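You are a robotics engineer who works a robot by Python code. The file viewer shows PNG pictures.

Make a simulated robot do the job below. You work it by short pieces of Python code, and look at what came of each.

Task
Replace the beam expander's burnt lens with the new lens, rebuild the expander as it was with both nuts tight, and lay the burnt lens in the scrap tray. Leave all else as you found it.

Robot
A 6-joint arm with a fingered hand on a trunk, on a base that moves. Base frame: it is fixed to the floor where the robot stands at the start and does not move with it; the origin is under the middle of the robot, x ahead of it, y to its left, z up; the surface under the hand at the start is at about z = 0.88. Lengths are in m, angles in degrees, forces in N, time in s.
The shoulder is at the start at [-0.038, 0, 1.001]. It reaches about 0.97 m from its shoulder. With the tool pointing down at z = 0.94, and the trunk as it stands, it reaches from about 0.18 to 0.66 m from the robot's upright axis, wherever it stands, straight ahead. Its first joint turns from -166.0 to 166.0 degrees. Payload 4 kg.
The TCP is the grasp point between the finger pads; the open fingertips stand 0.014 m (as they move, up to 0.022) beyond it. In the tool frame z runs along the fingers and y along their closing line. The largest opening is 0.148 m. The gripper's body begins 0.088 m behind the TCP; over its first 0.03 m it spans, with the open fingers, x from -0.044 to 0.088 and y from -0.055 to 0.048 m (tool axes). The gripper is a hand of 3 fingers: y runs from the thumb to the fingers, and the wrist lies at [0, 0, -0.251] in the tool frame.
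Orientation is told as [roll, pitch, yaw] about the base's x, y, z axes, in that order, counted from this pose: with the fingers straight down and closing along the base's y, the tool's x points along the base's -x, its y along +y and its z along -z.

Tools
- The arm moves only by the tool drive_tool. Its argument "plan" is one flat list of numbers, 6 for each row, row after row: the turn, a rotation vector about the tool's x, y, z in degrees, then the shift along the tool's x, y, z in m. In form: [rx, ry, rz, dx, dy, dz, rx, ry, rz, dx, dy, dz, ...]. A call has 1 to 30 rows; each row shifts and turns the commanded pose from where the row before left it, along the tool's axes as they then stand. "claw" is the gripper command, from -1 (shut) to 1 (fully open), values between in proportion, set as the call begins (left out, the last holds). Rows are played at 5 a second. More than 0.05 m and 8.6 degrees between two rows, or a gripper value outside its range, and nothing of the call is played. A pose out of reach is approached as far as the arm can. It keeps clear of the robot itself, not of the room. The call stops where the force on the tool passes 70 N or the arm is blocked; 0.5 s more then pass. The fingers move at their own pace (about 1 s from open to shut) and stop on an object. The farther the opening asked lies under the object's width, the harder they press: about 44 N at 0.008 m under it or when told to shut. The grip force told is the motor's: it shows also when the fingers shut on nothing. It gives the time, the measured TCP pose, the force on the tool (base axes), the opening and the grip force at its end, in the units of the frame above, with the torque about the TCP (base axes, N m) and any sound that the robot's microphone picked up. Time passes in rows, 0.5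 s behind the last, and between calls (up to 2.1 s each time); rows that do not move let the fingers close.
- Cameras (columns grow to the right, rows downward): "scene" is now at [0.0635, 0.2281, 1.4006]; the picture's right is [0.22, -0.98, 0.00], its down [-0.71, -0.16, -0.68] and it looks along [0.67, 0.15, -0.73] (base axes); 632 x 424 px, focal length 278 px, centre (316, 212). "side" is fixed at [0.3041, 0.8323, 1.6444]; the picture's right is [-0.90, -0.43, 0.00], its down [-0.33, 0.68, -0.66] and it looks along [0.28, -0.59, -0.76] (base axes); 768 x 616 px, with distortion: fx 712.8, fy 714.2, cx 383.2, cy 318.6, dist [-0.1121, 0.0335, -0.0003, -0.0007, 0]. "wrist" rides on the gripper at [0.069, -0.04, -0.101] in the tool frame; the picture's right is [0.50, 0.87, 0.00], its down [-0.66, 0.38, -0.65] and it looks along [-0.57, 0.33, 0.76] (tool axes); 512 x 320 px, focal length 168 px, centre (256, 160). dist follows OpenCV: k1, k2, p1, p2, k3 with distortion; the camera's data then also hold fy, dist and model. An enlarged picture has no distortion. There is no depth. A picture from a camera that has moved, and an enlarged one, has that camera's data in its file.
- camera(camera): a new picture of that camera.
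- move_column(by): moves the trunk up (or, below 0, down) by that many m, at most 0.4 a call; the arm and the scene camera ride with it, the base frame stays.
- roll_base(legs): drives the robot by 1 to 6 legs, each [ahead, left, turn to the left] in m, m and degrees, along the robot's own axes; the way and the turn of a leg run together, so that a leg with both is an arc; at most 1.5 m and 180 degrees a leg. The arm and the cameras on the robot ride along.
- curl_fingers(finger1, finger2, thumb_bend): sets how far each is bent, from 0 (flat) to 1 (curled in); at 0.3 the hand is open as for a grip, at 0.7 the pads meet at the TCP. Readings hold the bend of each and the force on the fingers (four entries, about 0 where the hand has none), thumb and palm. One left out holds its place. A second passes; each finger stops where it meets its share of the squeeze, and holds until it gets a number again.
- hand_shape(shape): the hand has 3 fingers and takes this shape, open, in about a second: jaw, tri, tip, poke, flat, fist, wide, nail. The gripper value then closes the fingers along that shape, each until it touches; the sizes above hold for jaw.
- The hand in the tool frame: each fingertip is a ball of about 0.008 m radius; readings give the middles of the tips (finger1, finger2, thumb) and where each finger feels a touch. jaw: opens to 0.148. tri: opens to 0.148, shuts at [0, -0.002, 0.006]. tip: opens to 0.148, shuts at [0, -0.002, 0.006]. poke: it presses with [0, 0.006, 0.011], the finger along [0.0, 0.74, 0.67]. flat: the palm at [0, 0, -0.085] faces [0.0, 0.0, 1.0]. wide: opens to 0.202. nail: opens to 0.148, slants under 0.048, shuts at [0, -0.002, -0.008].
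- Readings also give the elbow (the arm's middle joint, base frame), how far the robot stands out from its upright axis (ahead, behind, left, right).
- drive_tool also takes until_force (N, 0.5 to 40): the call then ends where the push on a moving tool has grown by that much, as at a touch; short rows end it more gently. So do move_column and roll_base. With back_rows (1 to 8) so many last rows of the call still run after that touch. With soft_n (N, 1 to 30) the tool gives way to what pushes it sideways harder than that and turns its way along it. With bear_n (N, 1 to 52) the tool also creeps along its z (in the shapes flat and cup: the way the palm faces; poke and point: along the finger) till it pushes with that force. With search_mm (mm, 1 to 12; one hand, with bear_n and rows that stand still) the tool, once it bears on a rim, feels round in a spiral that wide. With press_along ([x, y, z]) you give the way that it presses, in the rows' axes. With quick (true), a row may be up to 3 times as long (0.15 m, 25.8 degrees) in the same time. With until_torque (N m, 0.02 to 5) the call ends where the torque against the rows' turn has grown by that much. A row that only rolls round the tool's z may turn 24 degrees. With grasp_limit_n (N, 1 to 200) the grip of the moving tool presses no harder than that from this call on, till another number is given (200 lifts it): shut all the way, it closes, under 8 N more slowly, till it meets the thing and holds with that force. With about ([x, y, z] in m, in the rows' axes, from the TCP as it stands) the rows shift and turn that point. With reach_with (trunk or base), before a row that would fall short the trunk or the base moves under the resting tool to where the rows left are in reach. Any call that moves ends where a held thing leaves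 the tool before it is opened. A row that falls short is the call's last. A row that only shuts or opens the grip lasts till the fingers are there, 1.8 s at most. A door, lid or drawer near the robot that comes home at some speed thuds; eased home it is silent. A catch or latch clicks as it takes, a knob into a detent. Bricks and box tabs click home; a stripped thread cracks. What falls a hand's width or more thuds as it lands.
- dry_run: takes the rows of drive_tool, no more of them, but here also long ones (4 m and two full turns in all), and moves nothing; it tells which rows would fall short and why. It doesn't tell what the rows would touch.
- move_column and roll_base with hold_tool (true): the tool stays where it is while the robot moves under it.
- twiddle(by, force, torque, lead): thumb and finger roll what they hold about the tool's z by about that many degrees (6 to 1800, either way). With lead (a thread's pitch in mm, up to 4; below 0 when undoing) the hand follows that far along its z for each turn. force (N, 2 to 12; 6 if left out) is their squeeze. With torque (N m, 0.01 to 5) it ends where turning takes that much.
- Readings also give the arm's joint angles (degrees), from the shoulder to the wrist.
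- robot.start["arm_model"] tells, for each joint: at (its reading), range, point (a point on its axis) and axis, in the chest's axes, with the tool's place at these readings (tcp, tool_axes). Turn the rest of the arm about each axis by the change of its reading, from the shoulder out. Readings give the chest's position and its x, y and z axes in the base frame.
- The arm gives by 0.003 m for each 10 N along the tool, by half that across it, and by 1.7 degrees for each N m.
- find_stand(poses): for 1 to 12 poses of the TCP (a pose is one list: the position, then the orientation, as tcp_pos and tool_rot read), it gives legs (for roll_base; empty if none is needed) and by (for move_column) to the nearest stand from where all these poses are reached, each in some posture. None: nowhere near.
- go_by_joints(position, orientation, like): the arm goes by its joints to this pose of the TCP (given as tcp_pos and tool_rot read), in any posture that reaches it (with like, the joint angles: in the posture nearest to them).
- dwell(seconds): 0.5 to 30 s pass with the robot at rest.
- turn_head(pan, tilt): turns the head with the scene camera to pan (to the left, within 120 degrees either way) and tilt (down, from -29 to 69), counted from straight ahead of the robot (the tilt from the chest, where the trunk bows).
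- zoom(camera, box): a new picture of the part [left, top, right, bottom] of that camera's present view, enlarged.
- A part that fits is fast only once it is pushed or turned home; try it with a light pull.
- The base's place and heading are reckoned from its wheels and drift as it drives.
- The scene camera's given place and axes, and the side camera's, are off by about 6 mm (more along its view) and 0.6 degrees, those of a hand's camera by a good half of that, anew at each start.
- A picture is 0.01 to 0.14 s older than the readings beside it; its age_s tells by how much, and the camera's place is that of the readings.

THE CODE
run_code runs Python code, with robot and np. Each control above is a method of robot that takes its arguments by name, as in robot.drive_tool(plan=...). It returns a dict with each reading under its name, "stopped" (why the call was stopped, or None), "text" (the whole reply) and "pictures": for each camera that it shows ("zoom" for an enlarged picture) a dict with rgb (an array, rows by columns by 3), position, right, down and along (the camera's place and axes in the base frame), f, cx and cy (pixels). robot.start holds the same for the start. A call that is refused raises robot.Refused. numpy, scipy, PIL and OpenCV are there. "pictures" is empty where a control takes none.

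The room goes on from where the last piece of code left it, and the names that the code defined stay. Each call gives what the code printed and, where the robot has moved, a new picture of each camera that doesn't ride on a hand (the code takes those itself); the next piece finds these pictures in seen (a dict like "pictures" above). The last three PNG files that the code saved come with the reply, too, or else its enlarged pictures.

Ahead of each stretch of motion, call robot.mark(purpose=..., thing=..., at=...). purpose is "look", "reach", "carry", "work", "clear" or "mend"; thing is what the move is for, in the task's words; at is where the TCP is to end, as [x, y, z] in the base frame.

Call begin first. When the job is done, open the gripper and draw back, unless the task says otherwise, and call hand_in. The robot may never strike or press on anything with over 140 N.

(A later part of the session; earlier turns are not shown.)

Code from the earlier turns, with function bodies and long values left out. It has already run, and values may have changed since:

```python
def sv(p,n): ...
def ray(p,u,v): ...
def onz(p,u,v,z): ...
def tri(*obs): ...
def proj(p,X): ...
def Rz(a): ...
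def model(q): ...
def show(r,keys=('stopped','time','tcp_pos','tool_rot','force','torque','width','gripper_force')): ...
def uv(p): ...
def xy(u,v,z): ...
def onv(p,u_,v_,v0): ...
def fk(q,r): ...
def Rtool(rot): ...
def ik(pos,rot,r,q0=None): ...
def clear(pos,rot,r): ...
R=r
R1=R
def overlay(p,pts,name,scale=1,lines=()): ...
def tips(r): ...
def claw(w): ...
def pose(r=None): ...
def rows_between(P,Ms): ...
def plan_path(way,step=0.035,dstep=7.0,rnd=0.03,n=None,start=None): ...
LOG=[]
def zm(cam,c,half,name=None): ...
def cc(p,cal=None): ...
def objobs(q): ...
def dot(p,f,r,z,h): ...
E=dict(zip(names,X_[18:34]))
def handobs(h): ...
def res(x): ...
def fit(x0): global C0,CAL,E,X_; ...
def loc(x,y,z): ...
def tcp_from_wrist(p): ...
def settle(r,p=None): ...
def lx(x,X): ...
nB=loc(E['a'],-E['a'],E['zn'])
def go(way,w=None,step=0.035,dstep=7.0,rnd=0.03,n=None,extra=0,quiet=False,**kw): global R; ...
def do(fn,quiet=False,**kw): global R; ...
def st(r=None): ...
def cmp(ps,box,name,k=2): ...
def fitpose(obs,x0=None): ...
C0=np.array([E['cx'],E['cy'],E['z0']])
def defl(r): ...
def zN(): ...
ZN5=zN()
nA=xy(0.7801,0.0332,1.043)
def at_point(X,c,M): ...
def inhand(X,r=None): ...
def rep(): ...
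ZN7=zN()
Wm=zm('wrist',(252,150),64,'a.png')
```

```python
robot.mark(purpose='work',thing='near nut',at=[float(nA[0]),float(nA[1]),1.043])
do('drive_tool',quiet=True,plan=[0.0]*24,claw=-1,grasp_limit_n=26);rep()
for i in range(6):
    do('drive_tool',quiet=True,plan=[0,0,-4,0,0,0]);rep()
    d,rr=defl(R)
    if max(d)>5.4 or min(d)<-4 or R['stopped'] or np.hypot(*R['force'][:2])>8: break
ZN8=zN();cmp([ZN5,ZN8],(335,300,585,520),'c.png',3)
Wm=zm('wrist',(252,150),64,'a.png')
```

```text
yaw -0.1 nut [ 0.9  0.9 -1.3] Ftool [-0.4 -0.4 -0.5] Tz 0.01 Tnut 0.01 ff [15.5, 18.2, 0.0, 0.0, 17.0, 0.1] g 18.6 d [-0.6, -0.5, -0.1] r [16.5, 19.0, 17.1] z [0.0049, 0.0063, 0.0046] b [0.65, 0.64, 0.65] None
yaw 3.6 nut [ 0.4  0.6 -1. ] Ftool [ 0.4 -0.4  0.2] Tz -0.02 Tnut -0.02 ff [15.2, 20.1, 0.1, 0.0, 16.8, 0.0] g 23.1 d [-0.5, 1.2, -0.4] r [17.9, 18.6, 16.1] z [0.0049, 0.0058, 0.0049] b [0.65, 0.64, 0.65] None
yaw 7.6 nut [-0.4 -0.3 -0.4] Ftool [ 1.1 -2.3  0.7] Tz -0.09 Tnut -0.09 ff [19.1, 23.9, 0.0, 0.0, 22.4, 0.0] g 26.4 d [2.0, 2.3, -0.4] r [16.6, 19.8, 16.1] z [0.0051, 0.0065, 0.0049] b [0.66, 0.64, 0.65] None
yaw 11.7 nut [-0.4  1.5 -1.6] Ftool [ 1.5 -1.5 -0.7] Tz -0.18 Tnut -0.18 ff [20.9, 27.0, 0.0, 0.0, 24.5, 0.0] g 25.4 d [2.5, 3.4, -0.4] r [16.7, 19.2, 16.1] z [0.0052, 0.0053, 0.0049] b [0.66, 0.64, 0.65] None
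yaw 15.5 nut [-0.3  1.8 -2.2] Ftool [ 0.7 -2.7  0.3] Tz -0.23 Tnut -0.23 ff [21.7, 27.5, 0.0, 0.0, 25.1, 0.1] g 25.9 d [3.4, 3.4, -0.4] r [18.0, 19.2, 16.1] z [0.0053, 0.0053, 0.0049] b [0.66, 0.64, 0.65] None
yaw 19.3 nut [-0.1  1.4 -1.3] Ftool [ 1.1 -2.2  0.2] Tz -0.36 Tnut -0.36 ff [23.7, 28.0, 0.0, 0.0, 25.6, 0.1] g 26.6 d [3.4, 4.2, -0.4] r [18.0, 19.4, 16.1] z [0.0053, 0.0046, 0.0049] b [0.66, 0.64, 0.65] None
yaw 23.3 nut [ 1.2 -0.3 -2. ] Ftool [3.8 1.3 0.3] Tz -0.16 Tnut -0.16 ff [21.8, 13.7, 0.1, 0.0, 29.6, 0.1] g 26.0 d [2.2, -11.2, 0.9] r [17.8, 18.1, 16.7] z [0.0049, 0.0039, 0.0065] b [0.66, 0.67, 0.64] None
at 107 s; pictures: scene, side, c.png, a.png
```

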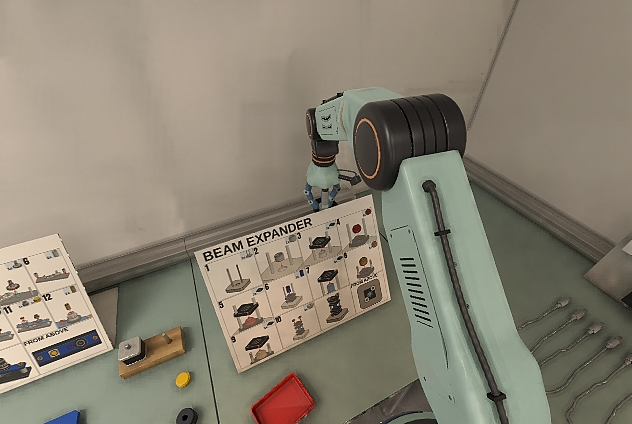

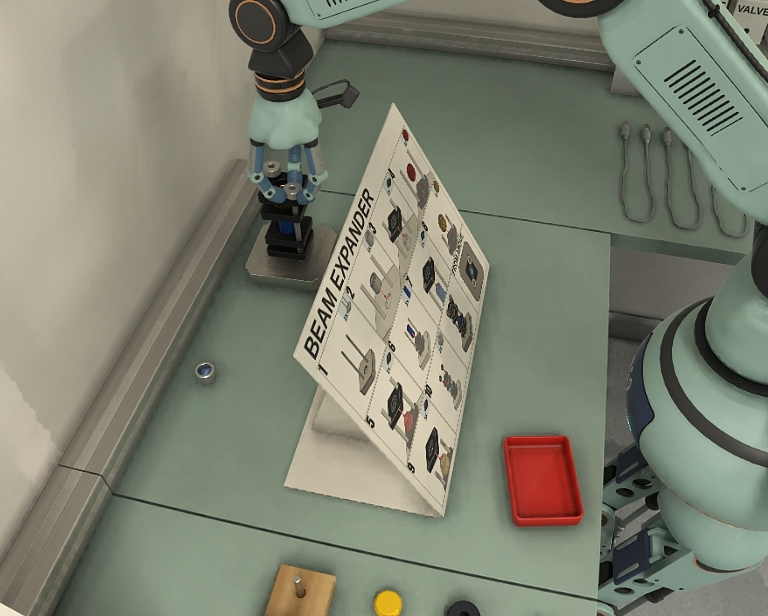

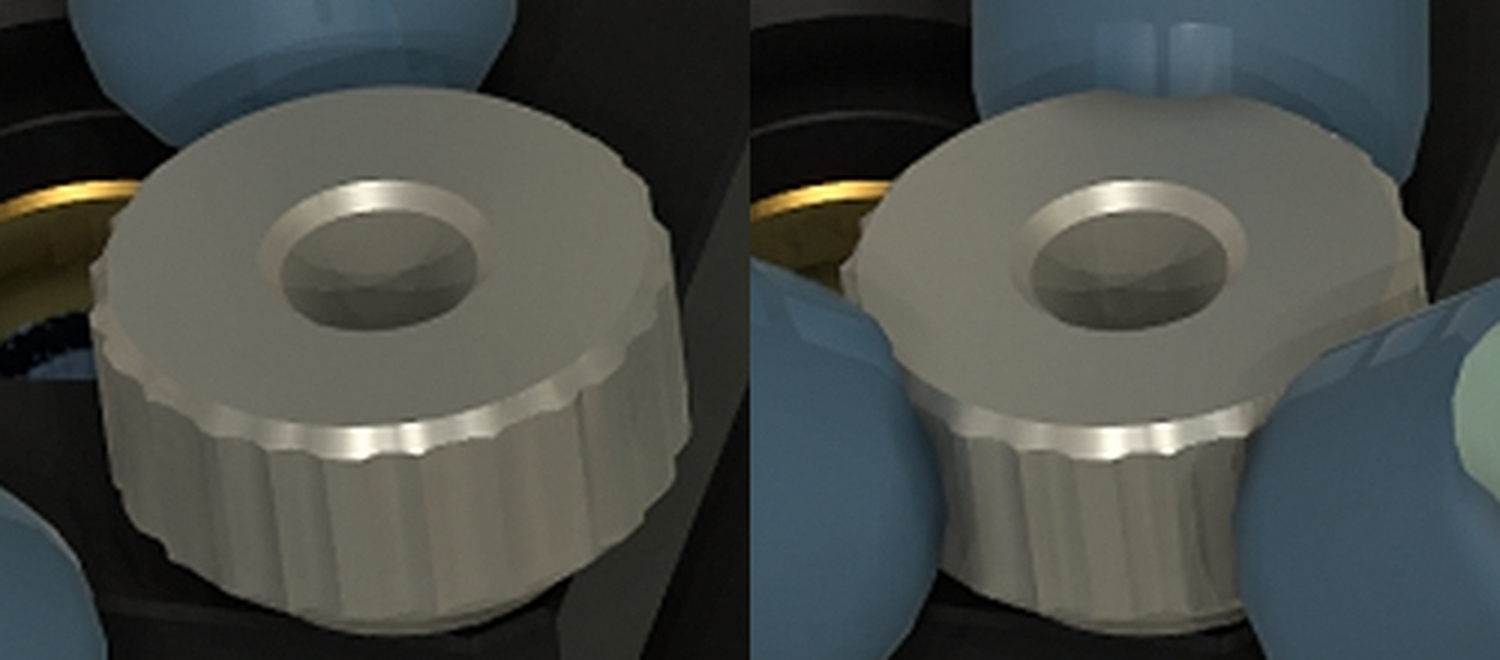

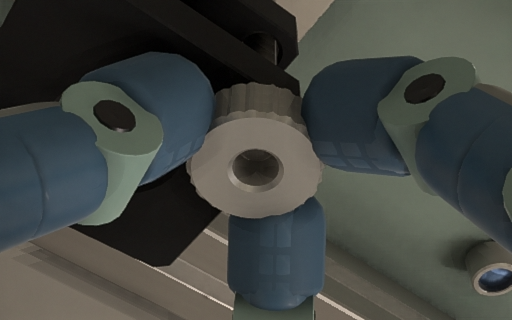

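```python
do('dwell',seconds=1.0);rep()
ZN9=zN();cmp([ZN5,ZN9],(335,300,585,520),'c.png',3)
Wm=zm('wrist',(252,150),64,'a.png')
for r in LOG[-9:]: print(r['time'],r['force'],r['torque'],r['fingertips'],[l for l in r['text'].split('\n') if l.startswith('touch')], [k for k in r if k not in R1 and k not in('touch','mean force','joints allow a turn about the tool\'s z of')])
```

```text
stop None | t 107.8 | uvz [0.7784 0.0308 1.05  ] rot [-0.3 -0.4 23.9] F [-5.9, -7.7, 12.5] T [-0.1, 0.11, 0.02] w 0.0045 g 21.7 ff [0.1, 18.0, 0.1, 0.0, 0.0, 0.0] bend [0.71, 0.76, 0.67] tips [[0.0098, -0.0074, 0.0052], [0.0046, 0.001, 0.0006], [0.0008, -0.0154, 0.0055]] J [9.6, 39.0, 0.0, 72.4, 0.6, 64.1, -110.6] chest [0.1422 0.1299 1.1688]
   > mean force: [-2.77, -8.51, 6.66]
   > touch: [-, [0.0068, -0.0023, 0.007], -]
yaw 23.9 nut [-2.1  2.1  7. ] Ftool [ 5.9 -6.7 -6.7] Tz 0.02 Tnut 0.01 ff [0.1, 18.0, 0.1, 0.0, 0.0, 0.0] g 21.7 d [-11.3, -3.2, 0.8] r [12.3, 4.7, 15.4] z [0.0052, 0.0006, 0.0055] b [0.71, 0.76, 0.67] None
100.9 [0.3, -0.1, 0.0] [-0.03, 0.0, -0.02] [[0.0267, 0.015, 0.0064], [-0.0268, 0.0163, 0.0062], [-0.0002, -0.0311, 0.0065]] [] []
102.7 [1.3, -0.5, 0.4] [0.0, -0.01, 0.01] [[0.0146, 0.0077, 0.0049], [-0.0162, 0.0099, 0.0063], [-0.0001, -0.0171, 0.0046]] ['touch: [[0.0102, 0.0074, 0.0048], [-0.0124, 0.0073, 0.0058], [-0.0002, -0.012, 0.0053]]'] []
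103.4 [-0.4, -0.4, -0.2] [0.01, -0.04, -0.02] [[0.0158, 0.0085, 0.0049], [-0.0167, 0.0083, 0.0058], [-0.0004, -0.0161, 0.0049]] ['touch: [[0.0095, 0.0071, 0.0053], [-0.0128, 0.0069, 0.006], [-0.0004, -0.0116, 0.0053]]'] []
104.1 [-0.8, -2.4, -0.7] [0.03, -0.02, -0.09] [[0.0133, 0.01, 0.0051], [-0.0182, 0.0079, 0.0065], [-0.0004, -0.0161, 0.0049]] ['touch: [[0.0101, 0.0086, 0.0054], [-0.0125, 0.0069, 0.006], [0.0003, -0.0107, 0.0051]]'] []
104.8 [-1.2, -1.8, 0.7] [-0.03, -0.03, -0.18] [[0.0131, 0.0104, 0.0052], [-0.0181, 0.0065, 0.0053], [-0.0004, -0.0161, 0.0049]] ['touch: [[0.0091, 0.0083, 0.0053], [-0.0141, 0.0065, 0.0055], [-0.0018, -0.0103, 0.0053]]'] []
105.4 [0.1, -2.8, -0.3] [0.02, -0.08, -0.23] [[0.0136, 0.0118, 0.0053], [-0.0181, 0.0065, 0.0053], [-0.0004, -0.0161, 0.0049]] ['touch: [[0.0085, 0.0074, 0.0046], [-0.0136, 0.0063, 0.0062], [-0.0018, -0.0104, 0.0046]]'] []
106.1 [-0.3, -2.4, -0.2] [-0.02, -0.03, -0.36] [[0.0136, 0.0118, 0.0053], [-0.0185, 0.0058, 0.0046], [-0.0004, -0.0161, 0.0049]] ['touch: [[0.0082, 0.0082, 0.0051], [-0.0139, 0.0056, 0.0065], [-0.0007, -0.0109, 0.0054]]'] []
106.8 [-4.0, -0.3, -0.3] [-0.12, 0.04, -0.16] [[0.0142, 0.0107, 0.0049], [-0.0067, 0.0168, 0.0039], [0.0009, -0.0167, 0.0065]] ['touch: [[0.0102, 0.0065, 0.005], [-0.0055, 0.0117, 0.0046], [0.0002, -0.0132, 0.0058]]'] []
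107.8 [-5.9, -7.7, 12.5] [-0.1, 0.11, 0.02] [[0.0098, -0.0074, 0.0052], [0.0046, 0.001, 0.0006], [0.0008, -0.0154, 0.0055]] ['touch: [-, [0.0068, -0.0023, 0.007], -]'] []
at 108 s; pictures: scene, side, c.png, a.png
```

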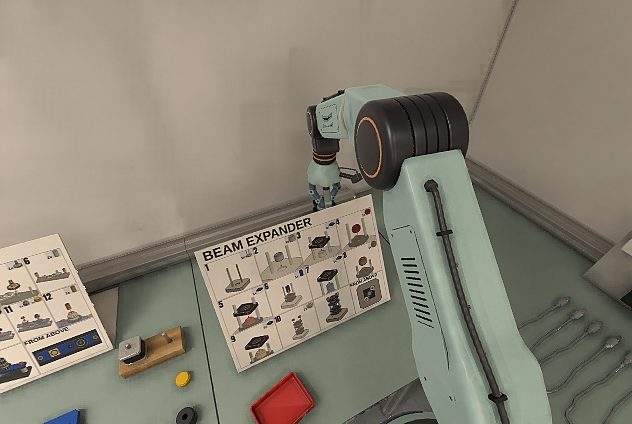

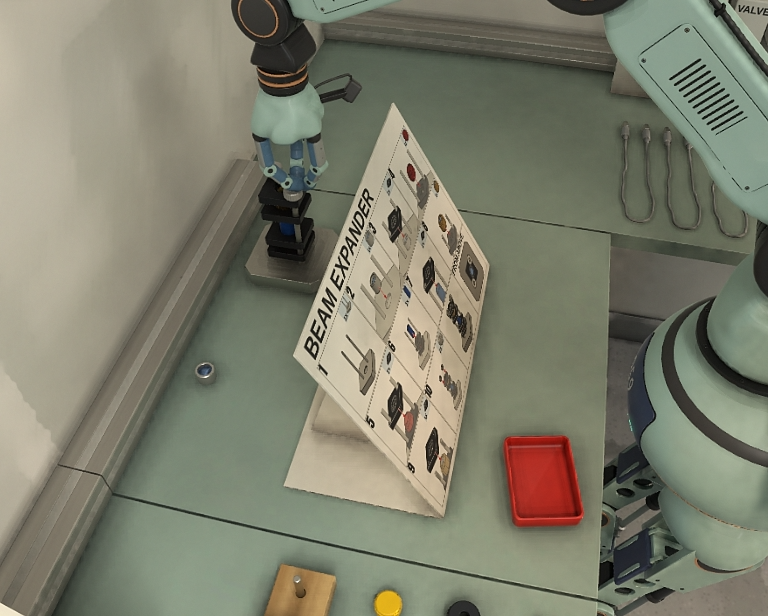

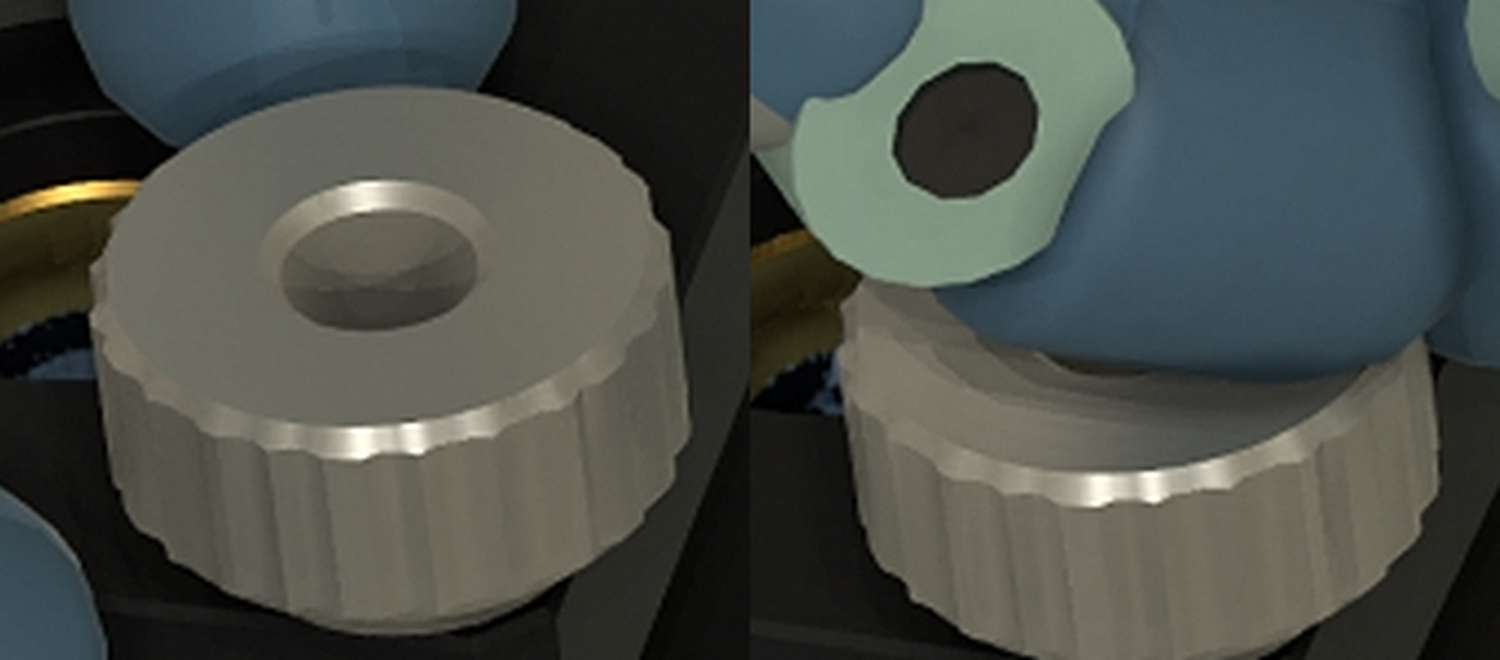

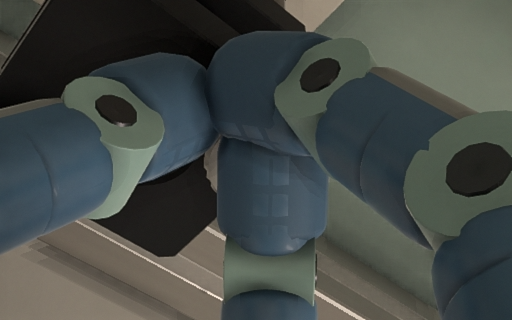

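```python
robot.mark(purpose='mend',thing='near nut, after the grip collapsed',at=[float(nA[0]),float(nA[1]),1.055])
do('drive_tool',plan=[0,0,0,0,0,-0.004]*3,quiet=True)
do('drive_tool',plan=[0,0,8,0,0,0]*3,claw=claw(0.042))
Dh6=zm('side',(290,245),60,'a.png')
ZN9=zN();sv(ZN9,'b.png');cmp([ZN5,ZN9],(335,300,585,520),'c.png',3)
```

```text
stop None | t 110.9 | uvz [0.781  0.0326 1.0534] rot [-0.1 -0.7 -0.1] F [-0.3, -0.6, -0.5] T [-0.03, -0.03, -0.01] w 0.0401 g 0.1 ff [0.1, 0.0, 0.0, 0.0, 0.0, 0.0] bend [0.58, 0.59, 0.59] tips [[0.0266, 0.0145, 0.006], [-0.0246, 0.0133, 0.0053], [0.0002, -0.0292, 0.0058]] J [9.6, 38.6, 0.0, 72.3, 0.6, 64.3, -86.5] chest [0.1438 0.1317 1.1681]
at 111 s; pictures: scene, side, a.png, b.png, c.png
```

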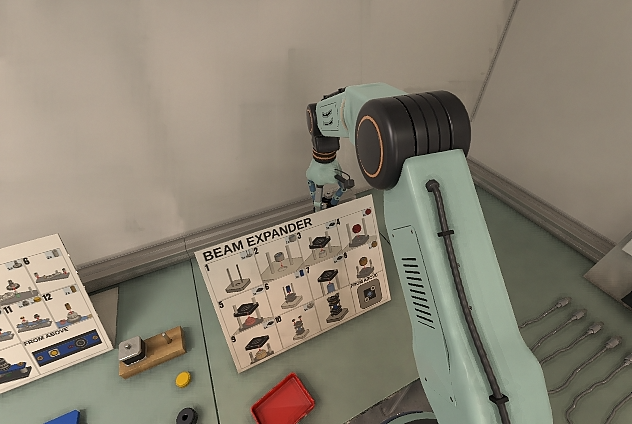

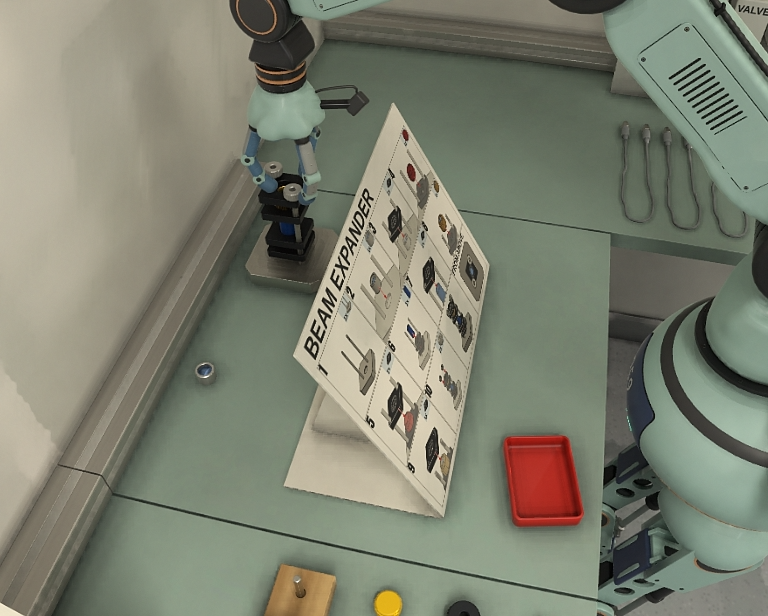

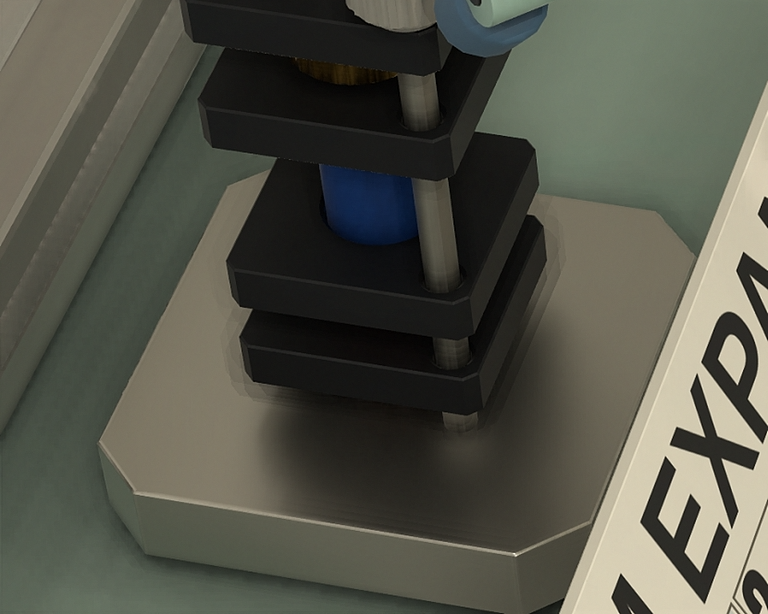

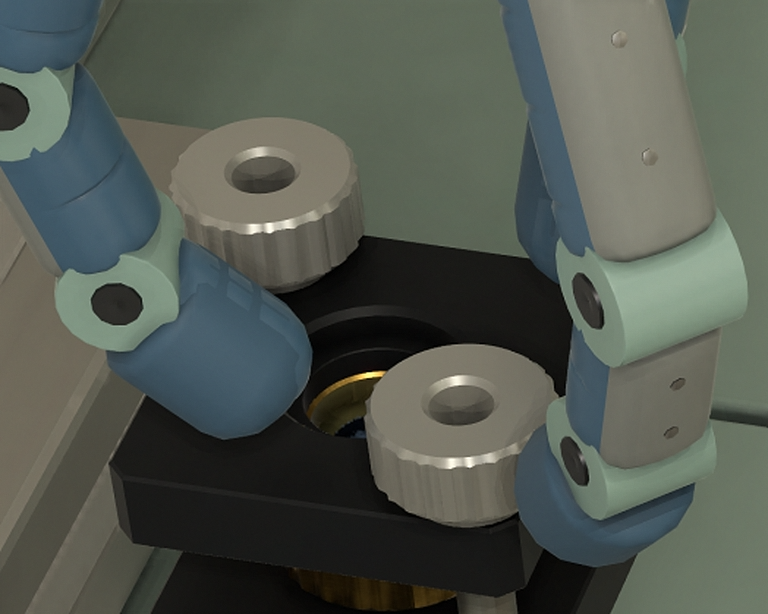

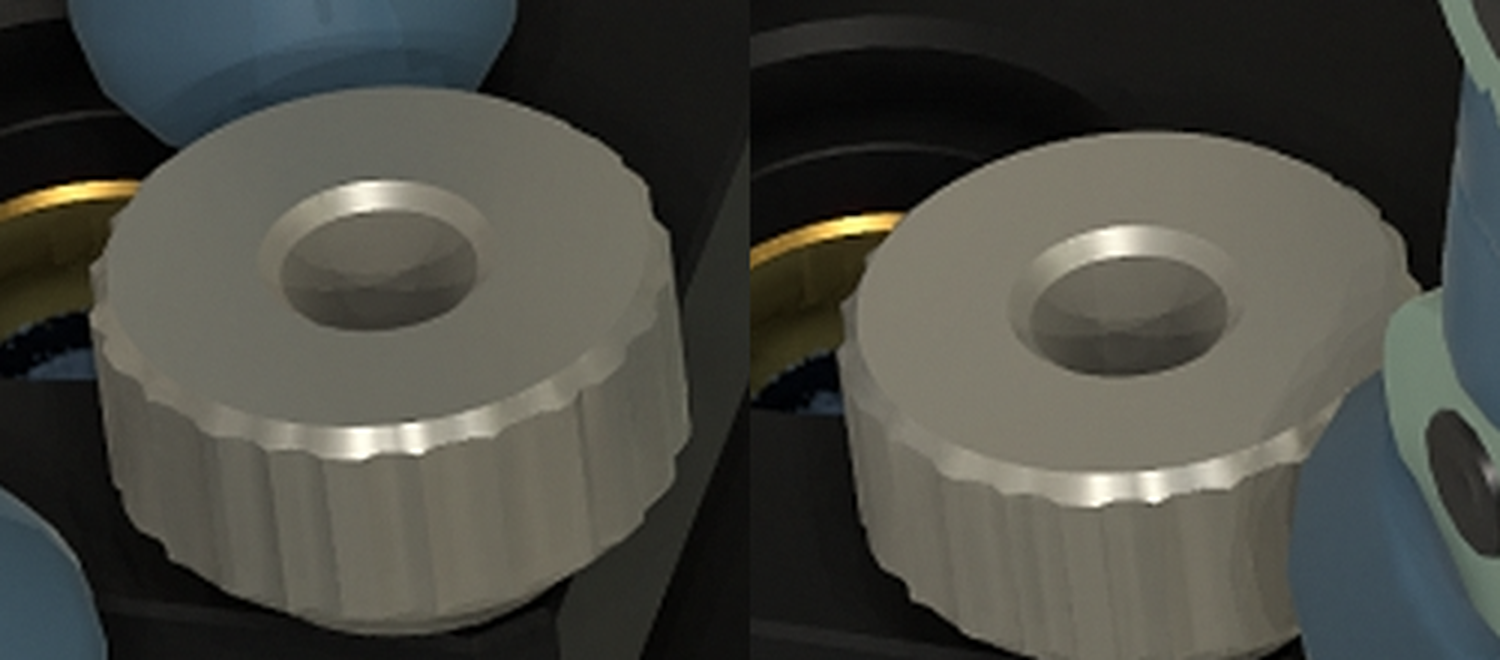

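```python
Wm=zm('wrist',(252,135),60,'a.png')
xs=fitpose([(Dh6,(134,492),'(B-cb,B,hb)'),(Dh6,(516,555),'(-B+cb,B,hb)'),(Dh6,(99,443),'(B,B-cb,hb)'),(Dh6,(657,211),'(-B+cb,-B,hb)'),(ZN9,(461,399),'(-a,a,zn)'),(ZN9,(263,169),'(a,-a,zn)')])
def setpose(x):
    global C0,nA,nB
    E['cx'],E['cy'],E['yaw']=x[0],x[1],x[2];C0=np.array([E['cx'],E['cy'],E['z0']])
    nA=loc(-E['a'],E['a'],E['zn']);nB=loc(E['a'],-E['a'],E['zn']);print('nuts',uv(nA),uv(nB))
setpose(xs);NUT=nA;print(proj(cc(Wm),nA))
robot.mark(purpose='work',thing='near nut',at=[float(nA[0]),float(nA[1]),1.043])
go([(np.r_[nA[:2],1.0428],Rtool([0,0,0]))],n=3,quiet=True);rep()
Wm=zm('wrist',(252,150),64,'b.png');print(proj(cc(Wm),nA))
```

```text
pose [0.8004 0.0151 0.8844] 13.46705651017307 res [ 1.   1.1 -1.   0.4 -0.1 -0.8 -1.3  0.8  0.5 -0.3  0.3 -0.6]
nuts [0.7794 0.0358 1.043 ] [ 0.8214 -0.0055  1.043 ]
[[272.4974 197.9427]]
yaw -0.2 nut [-0.5  2.3 -1.1] Ftool [-0.4  0.1 -2.1] Tz 0.02 Tnut 0.02 ff [0.0, 1.2, 0.1, 0.1, 0.0, 0.0] g 0.0 d [-0.5, 0.8, 0.2] r [29.1, 28.0, 29.2] z [0.0071, 0.0053, 0.0058] b [0.59, 0.59, 0.59] None
[[261.2146 181.9072]]
at 112 s; pictures: scene, side, a.png, b.png
```

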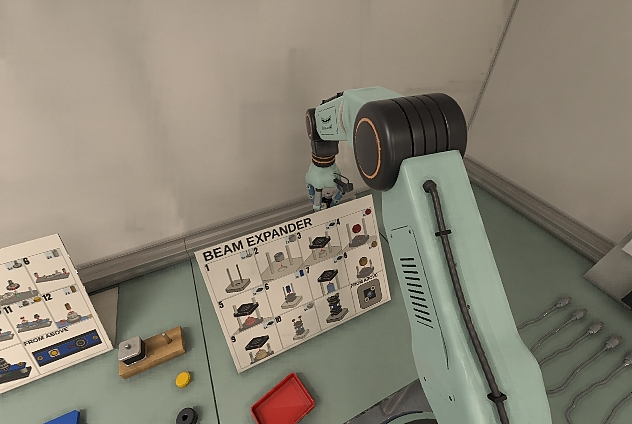

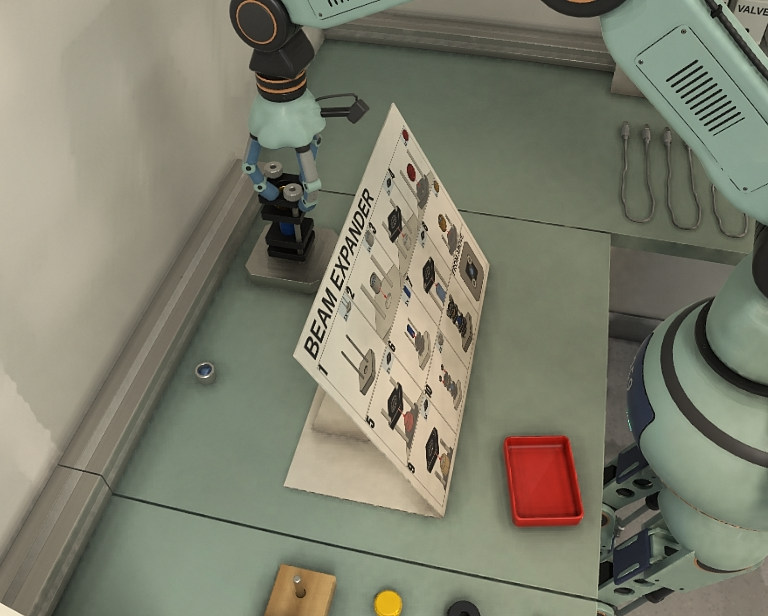

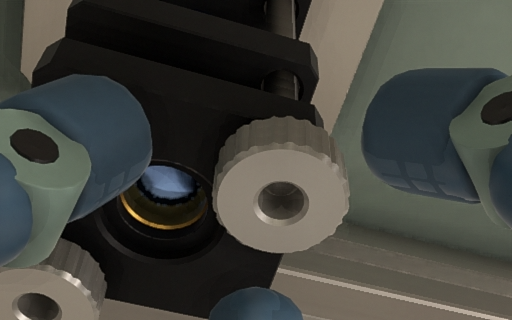

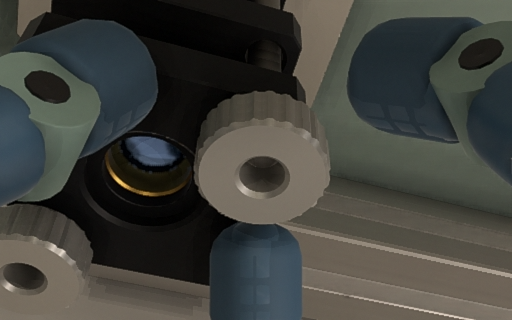

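```python
do('drive_tool',quiet=True,plan=[0,0,0,0.0004,0.002,-0.0012])
do('drive_tool',quiet=True,plan=[0.0]*30,claw=claw(0.012),grasp_limit_n=200);rep()
do('drive_tool',quiet=True,plan=[0,0,-4,0,0,0]*3);rep()
for i in range(3):
    do('dwell',quiet=True,seconds=0.7);rep()
    d,rr=defl(R)
    if min(d)<-4: do('drive_tool',quiet=True,plan=[0.0]*6,claw=claw(0.04));break
```

```text
yaw -0.1 nut [ 0.2  0.  -0.5] Ftool [-0.5 -0.7  0. ] Tz 0.02 Tnut 0.02 ff [27.0, 28.6, 0.0, 0.0, 28.5, 0.0] g 30.7 d [-0.7, -0.1, 0.2] r [16.9, 18.2, 15.9] z [0.005, 0.0058, 0.0056] b [0.66, 0.64, 0.64] None
yaw 11.8 nut [-1.6  0.2 -0.2] Ftool [ 3.  -2.7 -0. ] Tz -0.1 Tnut -0.1 ff [35.9, 44.0, 0.1, 0.1, 42.6, 0.1] g 44.5 d [3.7, 4.7, -0.4] r [16.1, 20.0, 16.0] z [0.0043, 0.0061, 0.0034] b [0.67, 0.64, 0.64] None
yaw 11.7 nut [-1.4  0.2 -0.2] Ftool [ 3.6 -2.6  0.2] Tz -0.2 Tnut -0.2 ff [36.8, 44.3, 0.0, 0.0, 42.6, 0.0] g 44.1 d [2.6, 4.7, -0.4] r [16.1, 20.0, 16.0] z [0.0059, 0.0061, 0.0034] b [0.67, 0.64, 0.64] None
yaw 11.6 nut [-2.   0.5 -0.9] Ftool [ 3.2 -2.7  0.1] Tz -0.31 Tnut -0.3 ff [37.7, 44.8, 0.0, 0.0, 42.8, 0.0] g 43.7 d [2.6, 3.6, -0.4] r [16.1, 19.3, 16.0] z [0.0059, 0.0054, 0.0034] b [0.67, 0.64, 0.64] None
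yaw 11.4 nut [-1.8  0.5 -1. ] Ftool [ 2.5 -2.8  0. ] Tz -0.38 Tnut -0.38 ff [39.1, 45.4, 0.0, 0.0, 43.1, 0.1] g 43.9 d [1.1, 3.6, -0.4] r [15.0, 19.3, 16.0] z [0.0055, 0.0054, 0.0034] b [0.67, 0.64, 0.64] None
at 117 s; pictures: scene, side
```

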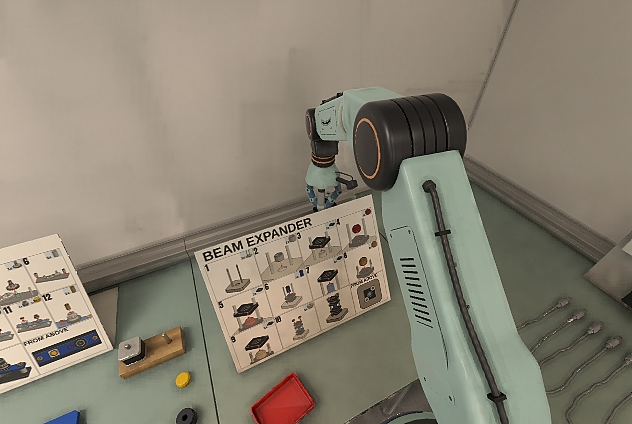

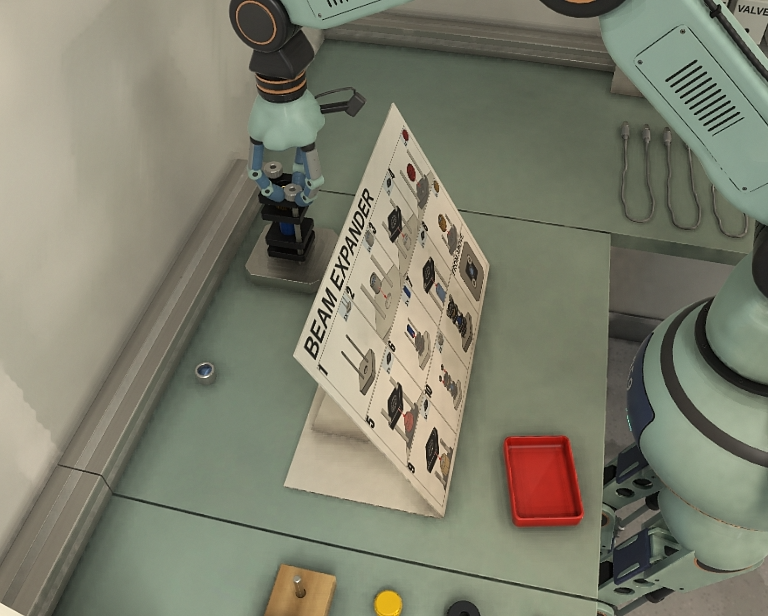

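```python
ZS=[]
for i in range(8):
    do('dwell',quiet=True,seconds=0.5);rep();ZS.append(zN())
    d,rr=defl(R)
    if min(d)<-3: do('drive_tool',quiet=True,plan=[0.0]*6,claw=claw(0.04));rep();break
ZN10=zN();cmp([ZN9,ZN10],(335,300,585,540),'c.png',3)
cmp(ZS,(370,330,560,530),'b.png',1)
```

```text
yaw 11.2 nut [-1.4  0.8 -1.7] Ftool [ 1.8 -2.7 -0. ] Tz -0.45 Tnut -0.45 ff [40.4, 47.1, 0.1, 0.0, 42.8, 0.0] g 44.3 d [1.1, 2.2, -0.4] r [15.0, 20.3, 16.0] z [0.0055, 0.0065, 0.0034] b [0.67, 0.64, 0.64] None
yaw 11.9 nut [ 0.8 -1.9  1.2] Ftool [ 2.4 -1.3 -0.6] Tz -0.02 Tnut -0.02 ff [0.0, 0.0, 0.1, 0.0, 0.1, 0.1] g 0.0 d [-15.7, -16.6, -0.1] r [20.0, 23.9, 12.9] z [-0.0099, -0.0177, -0.0112] b [0.81, 0.85, 0.85] None
yaw 12.0 nut [ 0.1 -0.5  0.3] Ftool [ 3.2  1.7 -8.6] Tz -0.02 Tnut -0.02 ff [0.1, 0.0, 0.1, 0.0, 0.0, 0.0] g 0.0 d [0.1, 2.2, -0.1] r [28.1, 35.7, 28.5] z [0.0056, 0.0072, 0.0063] b [0.59, 0.54, 0.59] None
at 120 s; pictures: scene, side, c.png, b.png
```

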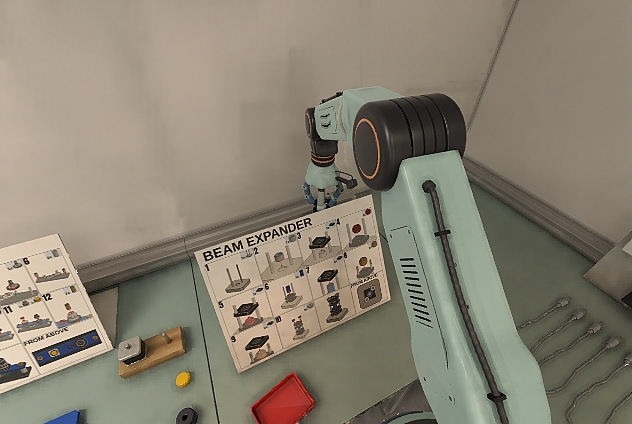

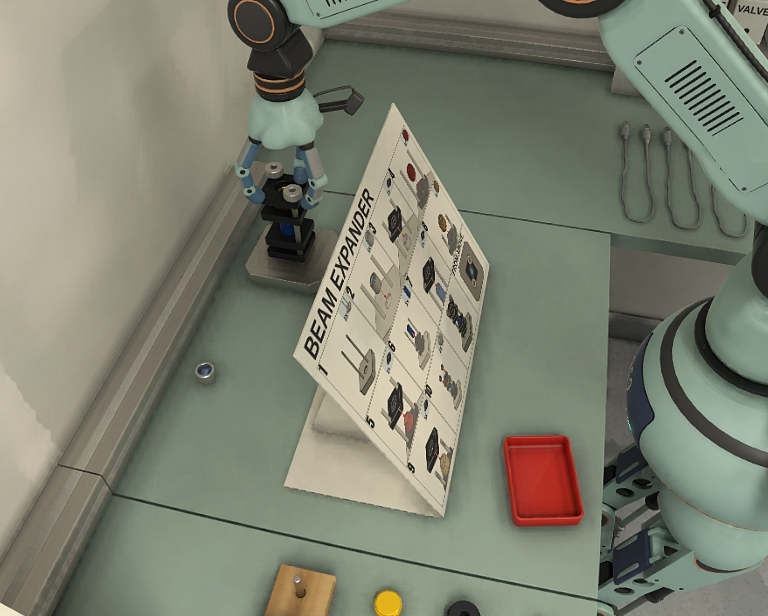

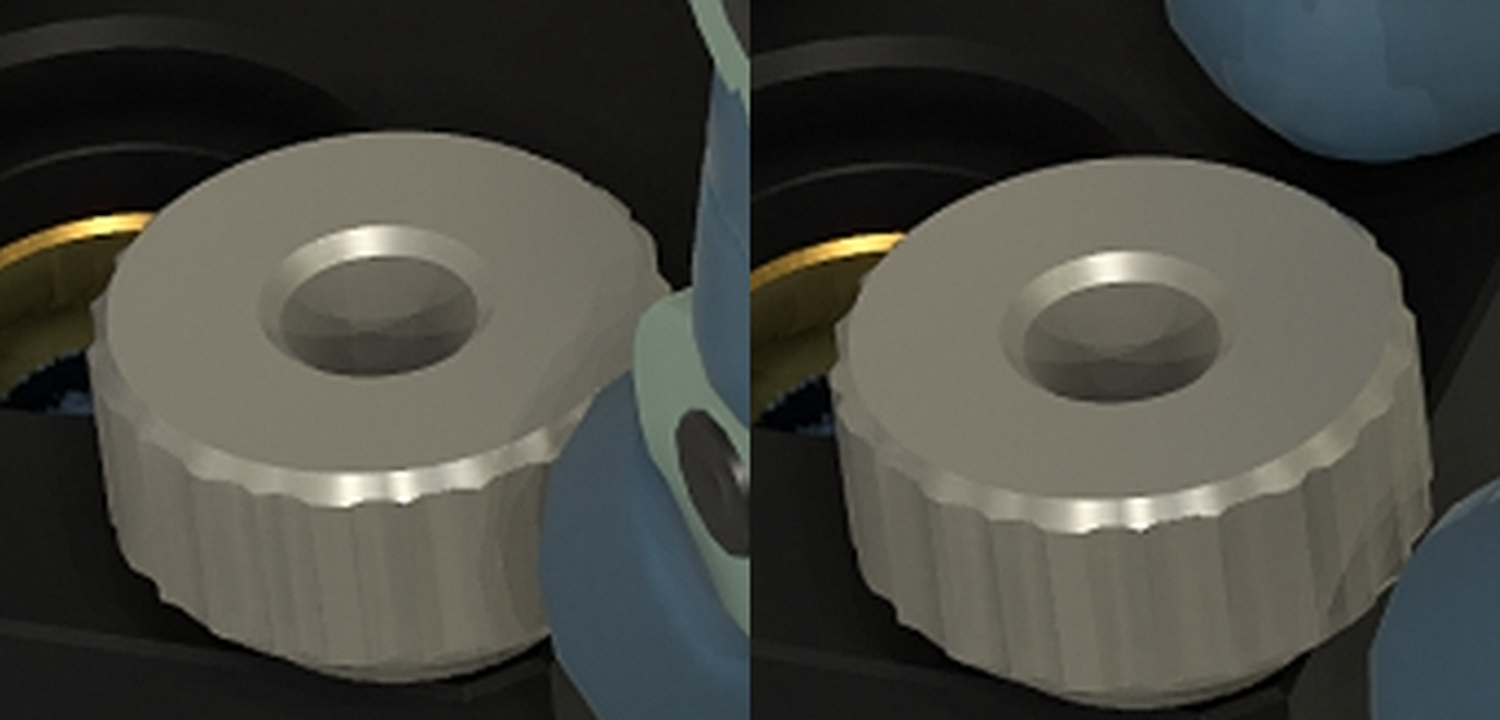

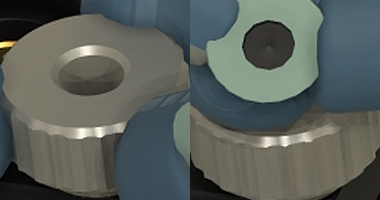

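```python
st()
Dh7=zm('side',(290,245),60,'a.png');ZN10=zN();sv(ZN10,'b.png')
Wm=zm('wrist',(252,150),80,'c.png')
```

```text
stop None | t 120.0 | uvz [0.7795 0.0363 1.0432] rot [ 0.3  0.1 12. ] F [0.1, 0.3, 0.2] T [-0.04, -0.01, -0.02] w 0.0441 g 0.0 ff [0.1, 0.0, 0.1, 0.0, 0.0, 0.0] bend [0.59, 0.54, 0.59] tips [[0.0243, 0.0142, 0.0056], [-0.032, 0.0159, 0.0072], [-0.0001, -0.0285, 0.0063]] J [9.3, 39.4, 0.0, 72.4, 1.0, 64.2, -98.6] chest [0.1426 0.1323 1.1689]
   > mean force: [-3.47, 0.92, 8.65]
at 120 s; pictures: a.png, b.png, c.png
```

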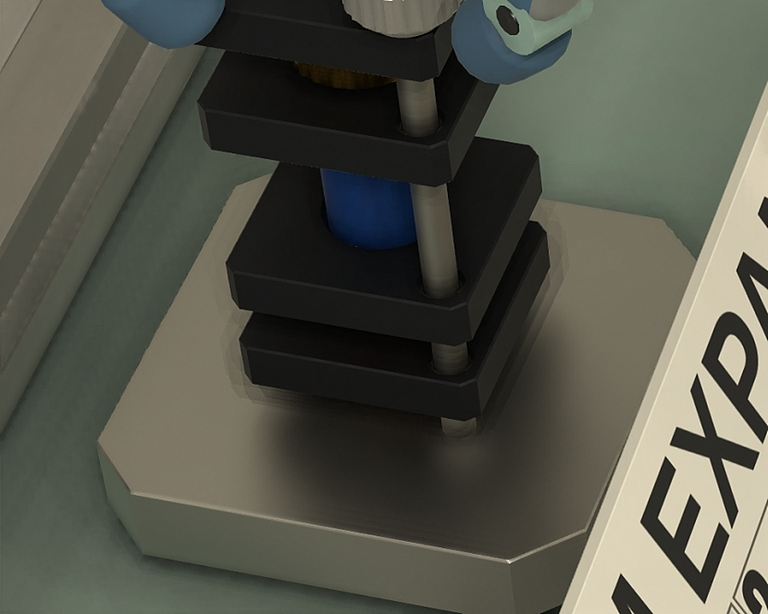

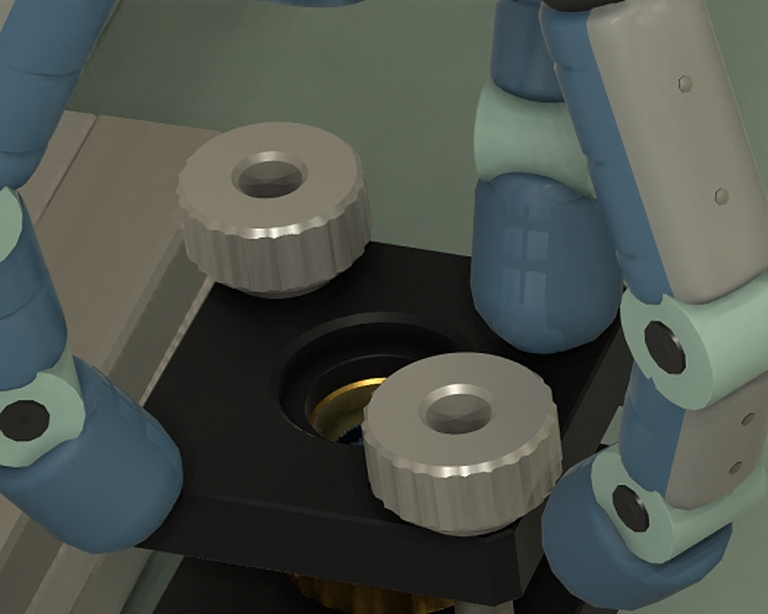

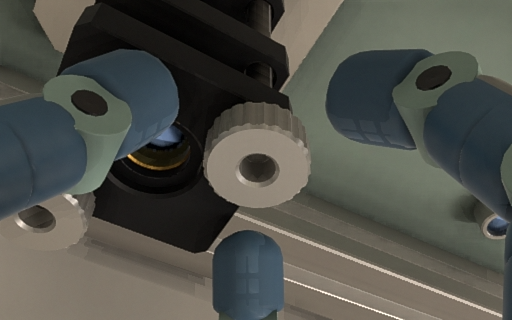

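```python
xs=fitpose([(Dh7,(131,492),'(B-cb,B,hb)'),(Dh7,(510,562),'(-B+cb,B,hb)'),(Dh7,(98,441),'(B,B-cb,hb)'),(Dh7,(664,219),'(-B+cb,-B,hb)'),(ZN10,(456,408),'(-a,a,zn)'),(ZN10,(270,174),'(a,-a,zn)')])
setpose(xs);NUT=nA;print(proj(cc(Wm),nA),inhand(nA))
P,M=pose()
go([(np.r_[nA[:2],1.0435],M)],n=2,quiet=True)
do('drive_tool',quiet=True,plan=[0.0]*24,claw=claw(0.012),grasp_limit_n=18);rep()
for i in range(7):
    do('drive_tool',quiet=True,plan=[0,0,4,0,0,0]);rep()
    d,rr=defl(R)
    if R['torque'][2]>0.27 or max(d)>3 or R['stopped']: break
ZN11=zN()
do('drive_tool',quiet=True,plan=[0.0]*6,claw=claw(0.036));rep()
ZN12=zN();cmp([ZN10,ZN12],(335,310,585,550),'c.png',3)
```

```text
pose [0.7998 0.0161 0.8841] 11.936465424239094 res [ 0.5  0.5 -2.1  0.3 -0.5 -0.1 -2.3  1.   2.1 -0.3  0.4 -0.7]
nuts [0.7794 0.0373 1.043 ] [ 0.8203 -0.0051  1.043 ]
[[256.3818 169.5987]] [0.0001 0.0009 0.0003]
yaw 12.0 nut [-0.1 -0.5 -0.2] Ftool [-1.   0.7  0.2] Tz -0.05 Tnut -0.05 ff [8.4, 12.9, 0.0, 0.0, 9.6, 0.0] g 18.0 d [-0.4, -1.2, -0.9] r [17.7, 20.0, 17.6] z [0.0039, 0.0066, 0.0047] b [0.66, 0.64, 0.64] None
yaw 8.2 nut [-0.9 -0.9  0.5] Ftool [-0.4  3.1  1.9] Tz 0.04 Tnut 0.04 ff [14.1, 15.0, 0.0, 0.0, 12.5, 0.0] g 18.3 d [-0.3, -1.7, 0.1] r [16.8, 18.8, 17.2] z [0.004, 0.0048, 0.0051] b [0.66, 0.64, 0.64] None
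yaw 4.4 nut [ 0.2 -0.   0.1] Ftool [-2.6  3.4  1.1] Tz 0.14 Tnut 0.14 ff [13.9, 15.9, 0.0, 0.0, 13.0, 0.0] g 18.1 d [-0.6, -2.1, 0.1] r [16.5, 19.2, 17.2] z [0.0034, 0.0054, 0.0051] b [0.66, 0.64, 0.64] None
yaw 0.5 nut [ 0.3 -0.4 -0.7] Ftool [-2.1  1.6  0.8] Tz 0.21 Tnut 0.21 ff [13.4, 16.6, 0.0, 0.1, 13.8, 0.1] g 17.9 d [-2.3, -2.1, 0.1] r [17.8, 19.2, 17.2] z [0.0038, 0.0054, 0.0051] b [0.66, 0.64, 0.64] None
yaw -3.8 nut [-0.7 -0.6 -0.5] Ftool [-2.   1.   0.4] Tz 0.22 Tnut 0.22 ff [15.5, 15.6, 0.0, 0.0, 13.0, 0.1] g 18.2 d [-2.3, -1.0, 0.1] r [17.8, 18.7, 17.2] z [0.0038, 0.0044, 0.0051] b [0.66, 0.64, 0.64] None
yaw -7.5 nut [-0.5  0.3  0.4] Ftool [-3.   1.8  2.2] Tz 0.26 Tnut 0.26 ff [14.9, 18.2, 0.0, 0.0, 11.8, 0.1] g 18.4 d [-1.7, 1.1, -0.1] r [17.5, 20.1, 16.6] z [0.0053, 0.0051, 0.0039] b [0.66, 0.64, 0.64] None
yaw -11.8 nut [-1.3  0.1  1.7] Ftool [1.4 1.3 0.9] Tz 0.24 Tnut 0.24 ff [15.3, 18.2, 0.0, 0.0, 11.4, 0.0] g 17.5 d [-1.7, 0.0, -0.6] r [17.5, 19.8, 16.2] z [0.0053, 0.0047, 0.0035] b [0.66, 0.64, 0.64] None
yaw -15.4 nut [-1.2  0.7  0.8] Ftool [ 1.5 -3.6  2.1] Tz 0.28 Tnut 0.28 ff [16.9, 15.8, 0.0, 0.0, 9.9, 0.1] g 18.0 d [-1.7, 4.7, 0.3] r [17.5, 20.2, 15.2] z [0.0053, 0.0052, 0.0041] b [0.65, 0.64, 0.64] None
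yaw -16.0 nut [-1.   1.7  0.1] Ftool [ 0.1 -0.4  0.2] Tz 0.04 Tnut 0.04 ff [0.0, 0.0, 0.0, 0.1, 0.0, 0.0] g 0.0 d [0.3, 1.0, -0.1] r [25.6, 27.0, 25.5] z [0.0061, 0.0055, 0.0063] b [0.6, 0.6, 0.6] None
at 130 s; pictures: scene, side, c.png
```

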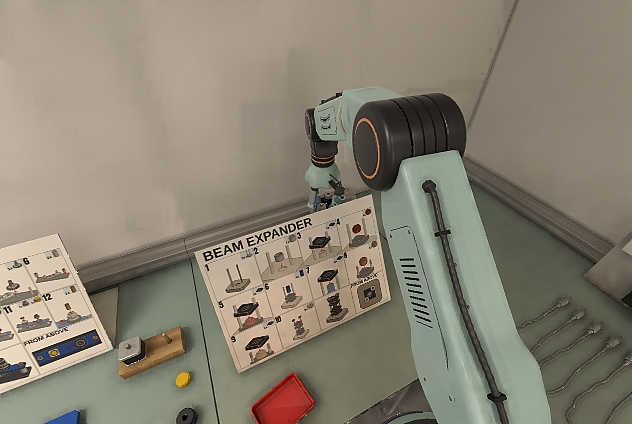

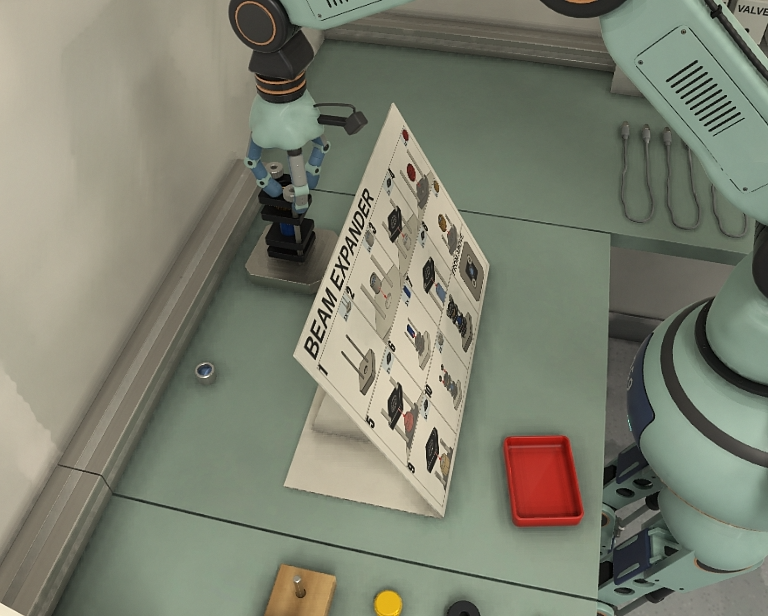

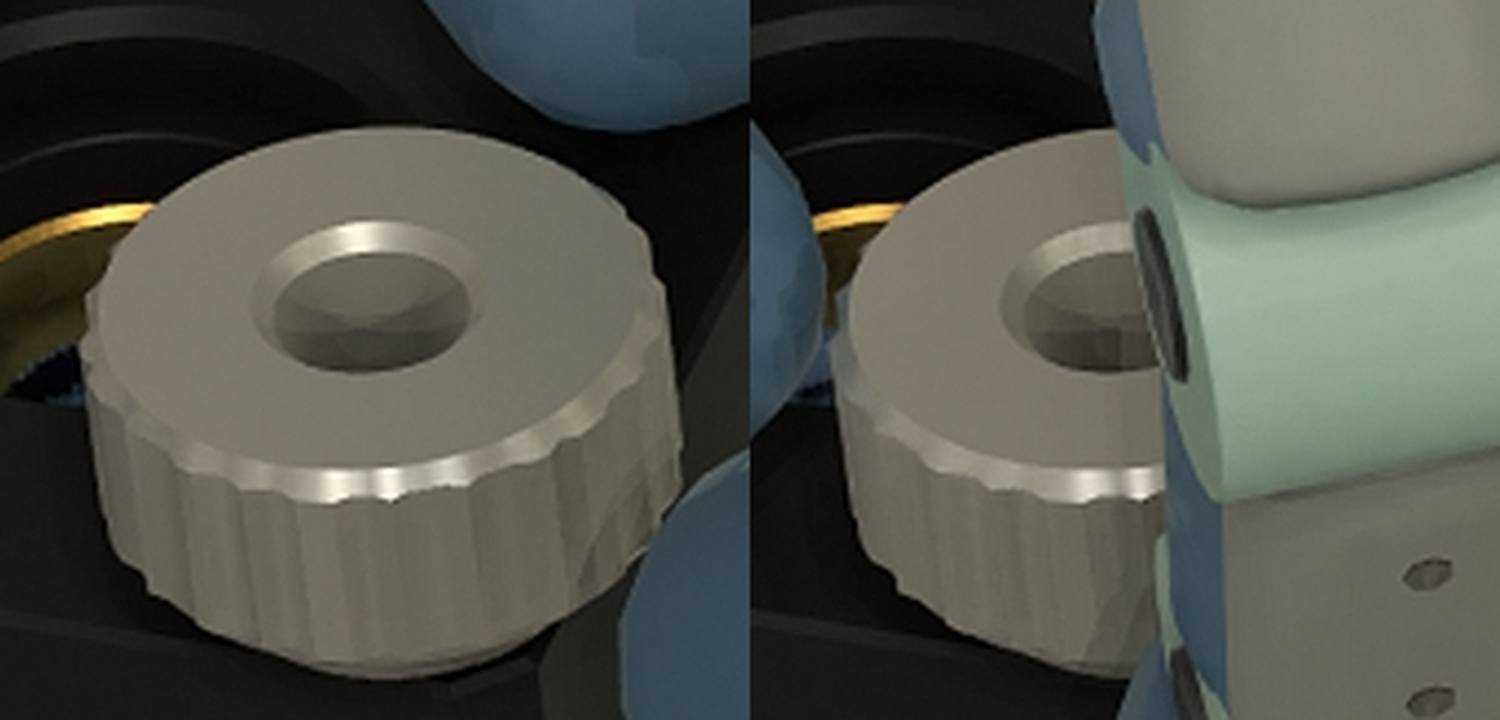

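```python
robot.mark(purpose='reach',thing='far nut',at=[float(nB[0]),float(nB[1]),1.0435])
P,M=pose();M0_=Rtool([0,0,0])
go([(P+[0,0,0.022],M),(np.r_[nB[:2],1.066],M0_),(np.r_[nB[:2],1.056],M0_)],step=0.02,rnd=0.008,quiet=True)
NUT=nB;rep()
Wm=zm('wrist',(252,135),60,'a.png');print(proj(cc(Wm),nB))
```

```text
yaw -0.0 nut [ 1.1 -0.9 15.4] Ftool [-0.1  0.9  0.2] Tz -0.06 Tnut -0.06 ff [0.0, 0.1, 0.1, 0.0, 0.1, 0.0] g 0.0 d [0.3, 1.0, -0.1] r [25.6, 27.0, 25.5] z [0.0061, 0.0055, 0.0063] b [0.6, 0.6, 0.6] None
[[252.2777 179.0316]]
at 131 s; pictures: scene, side, a.png
```

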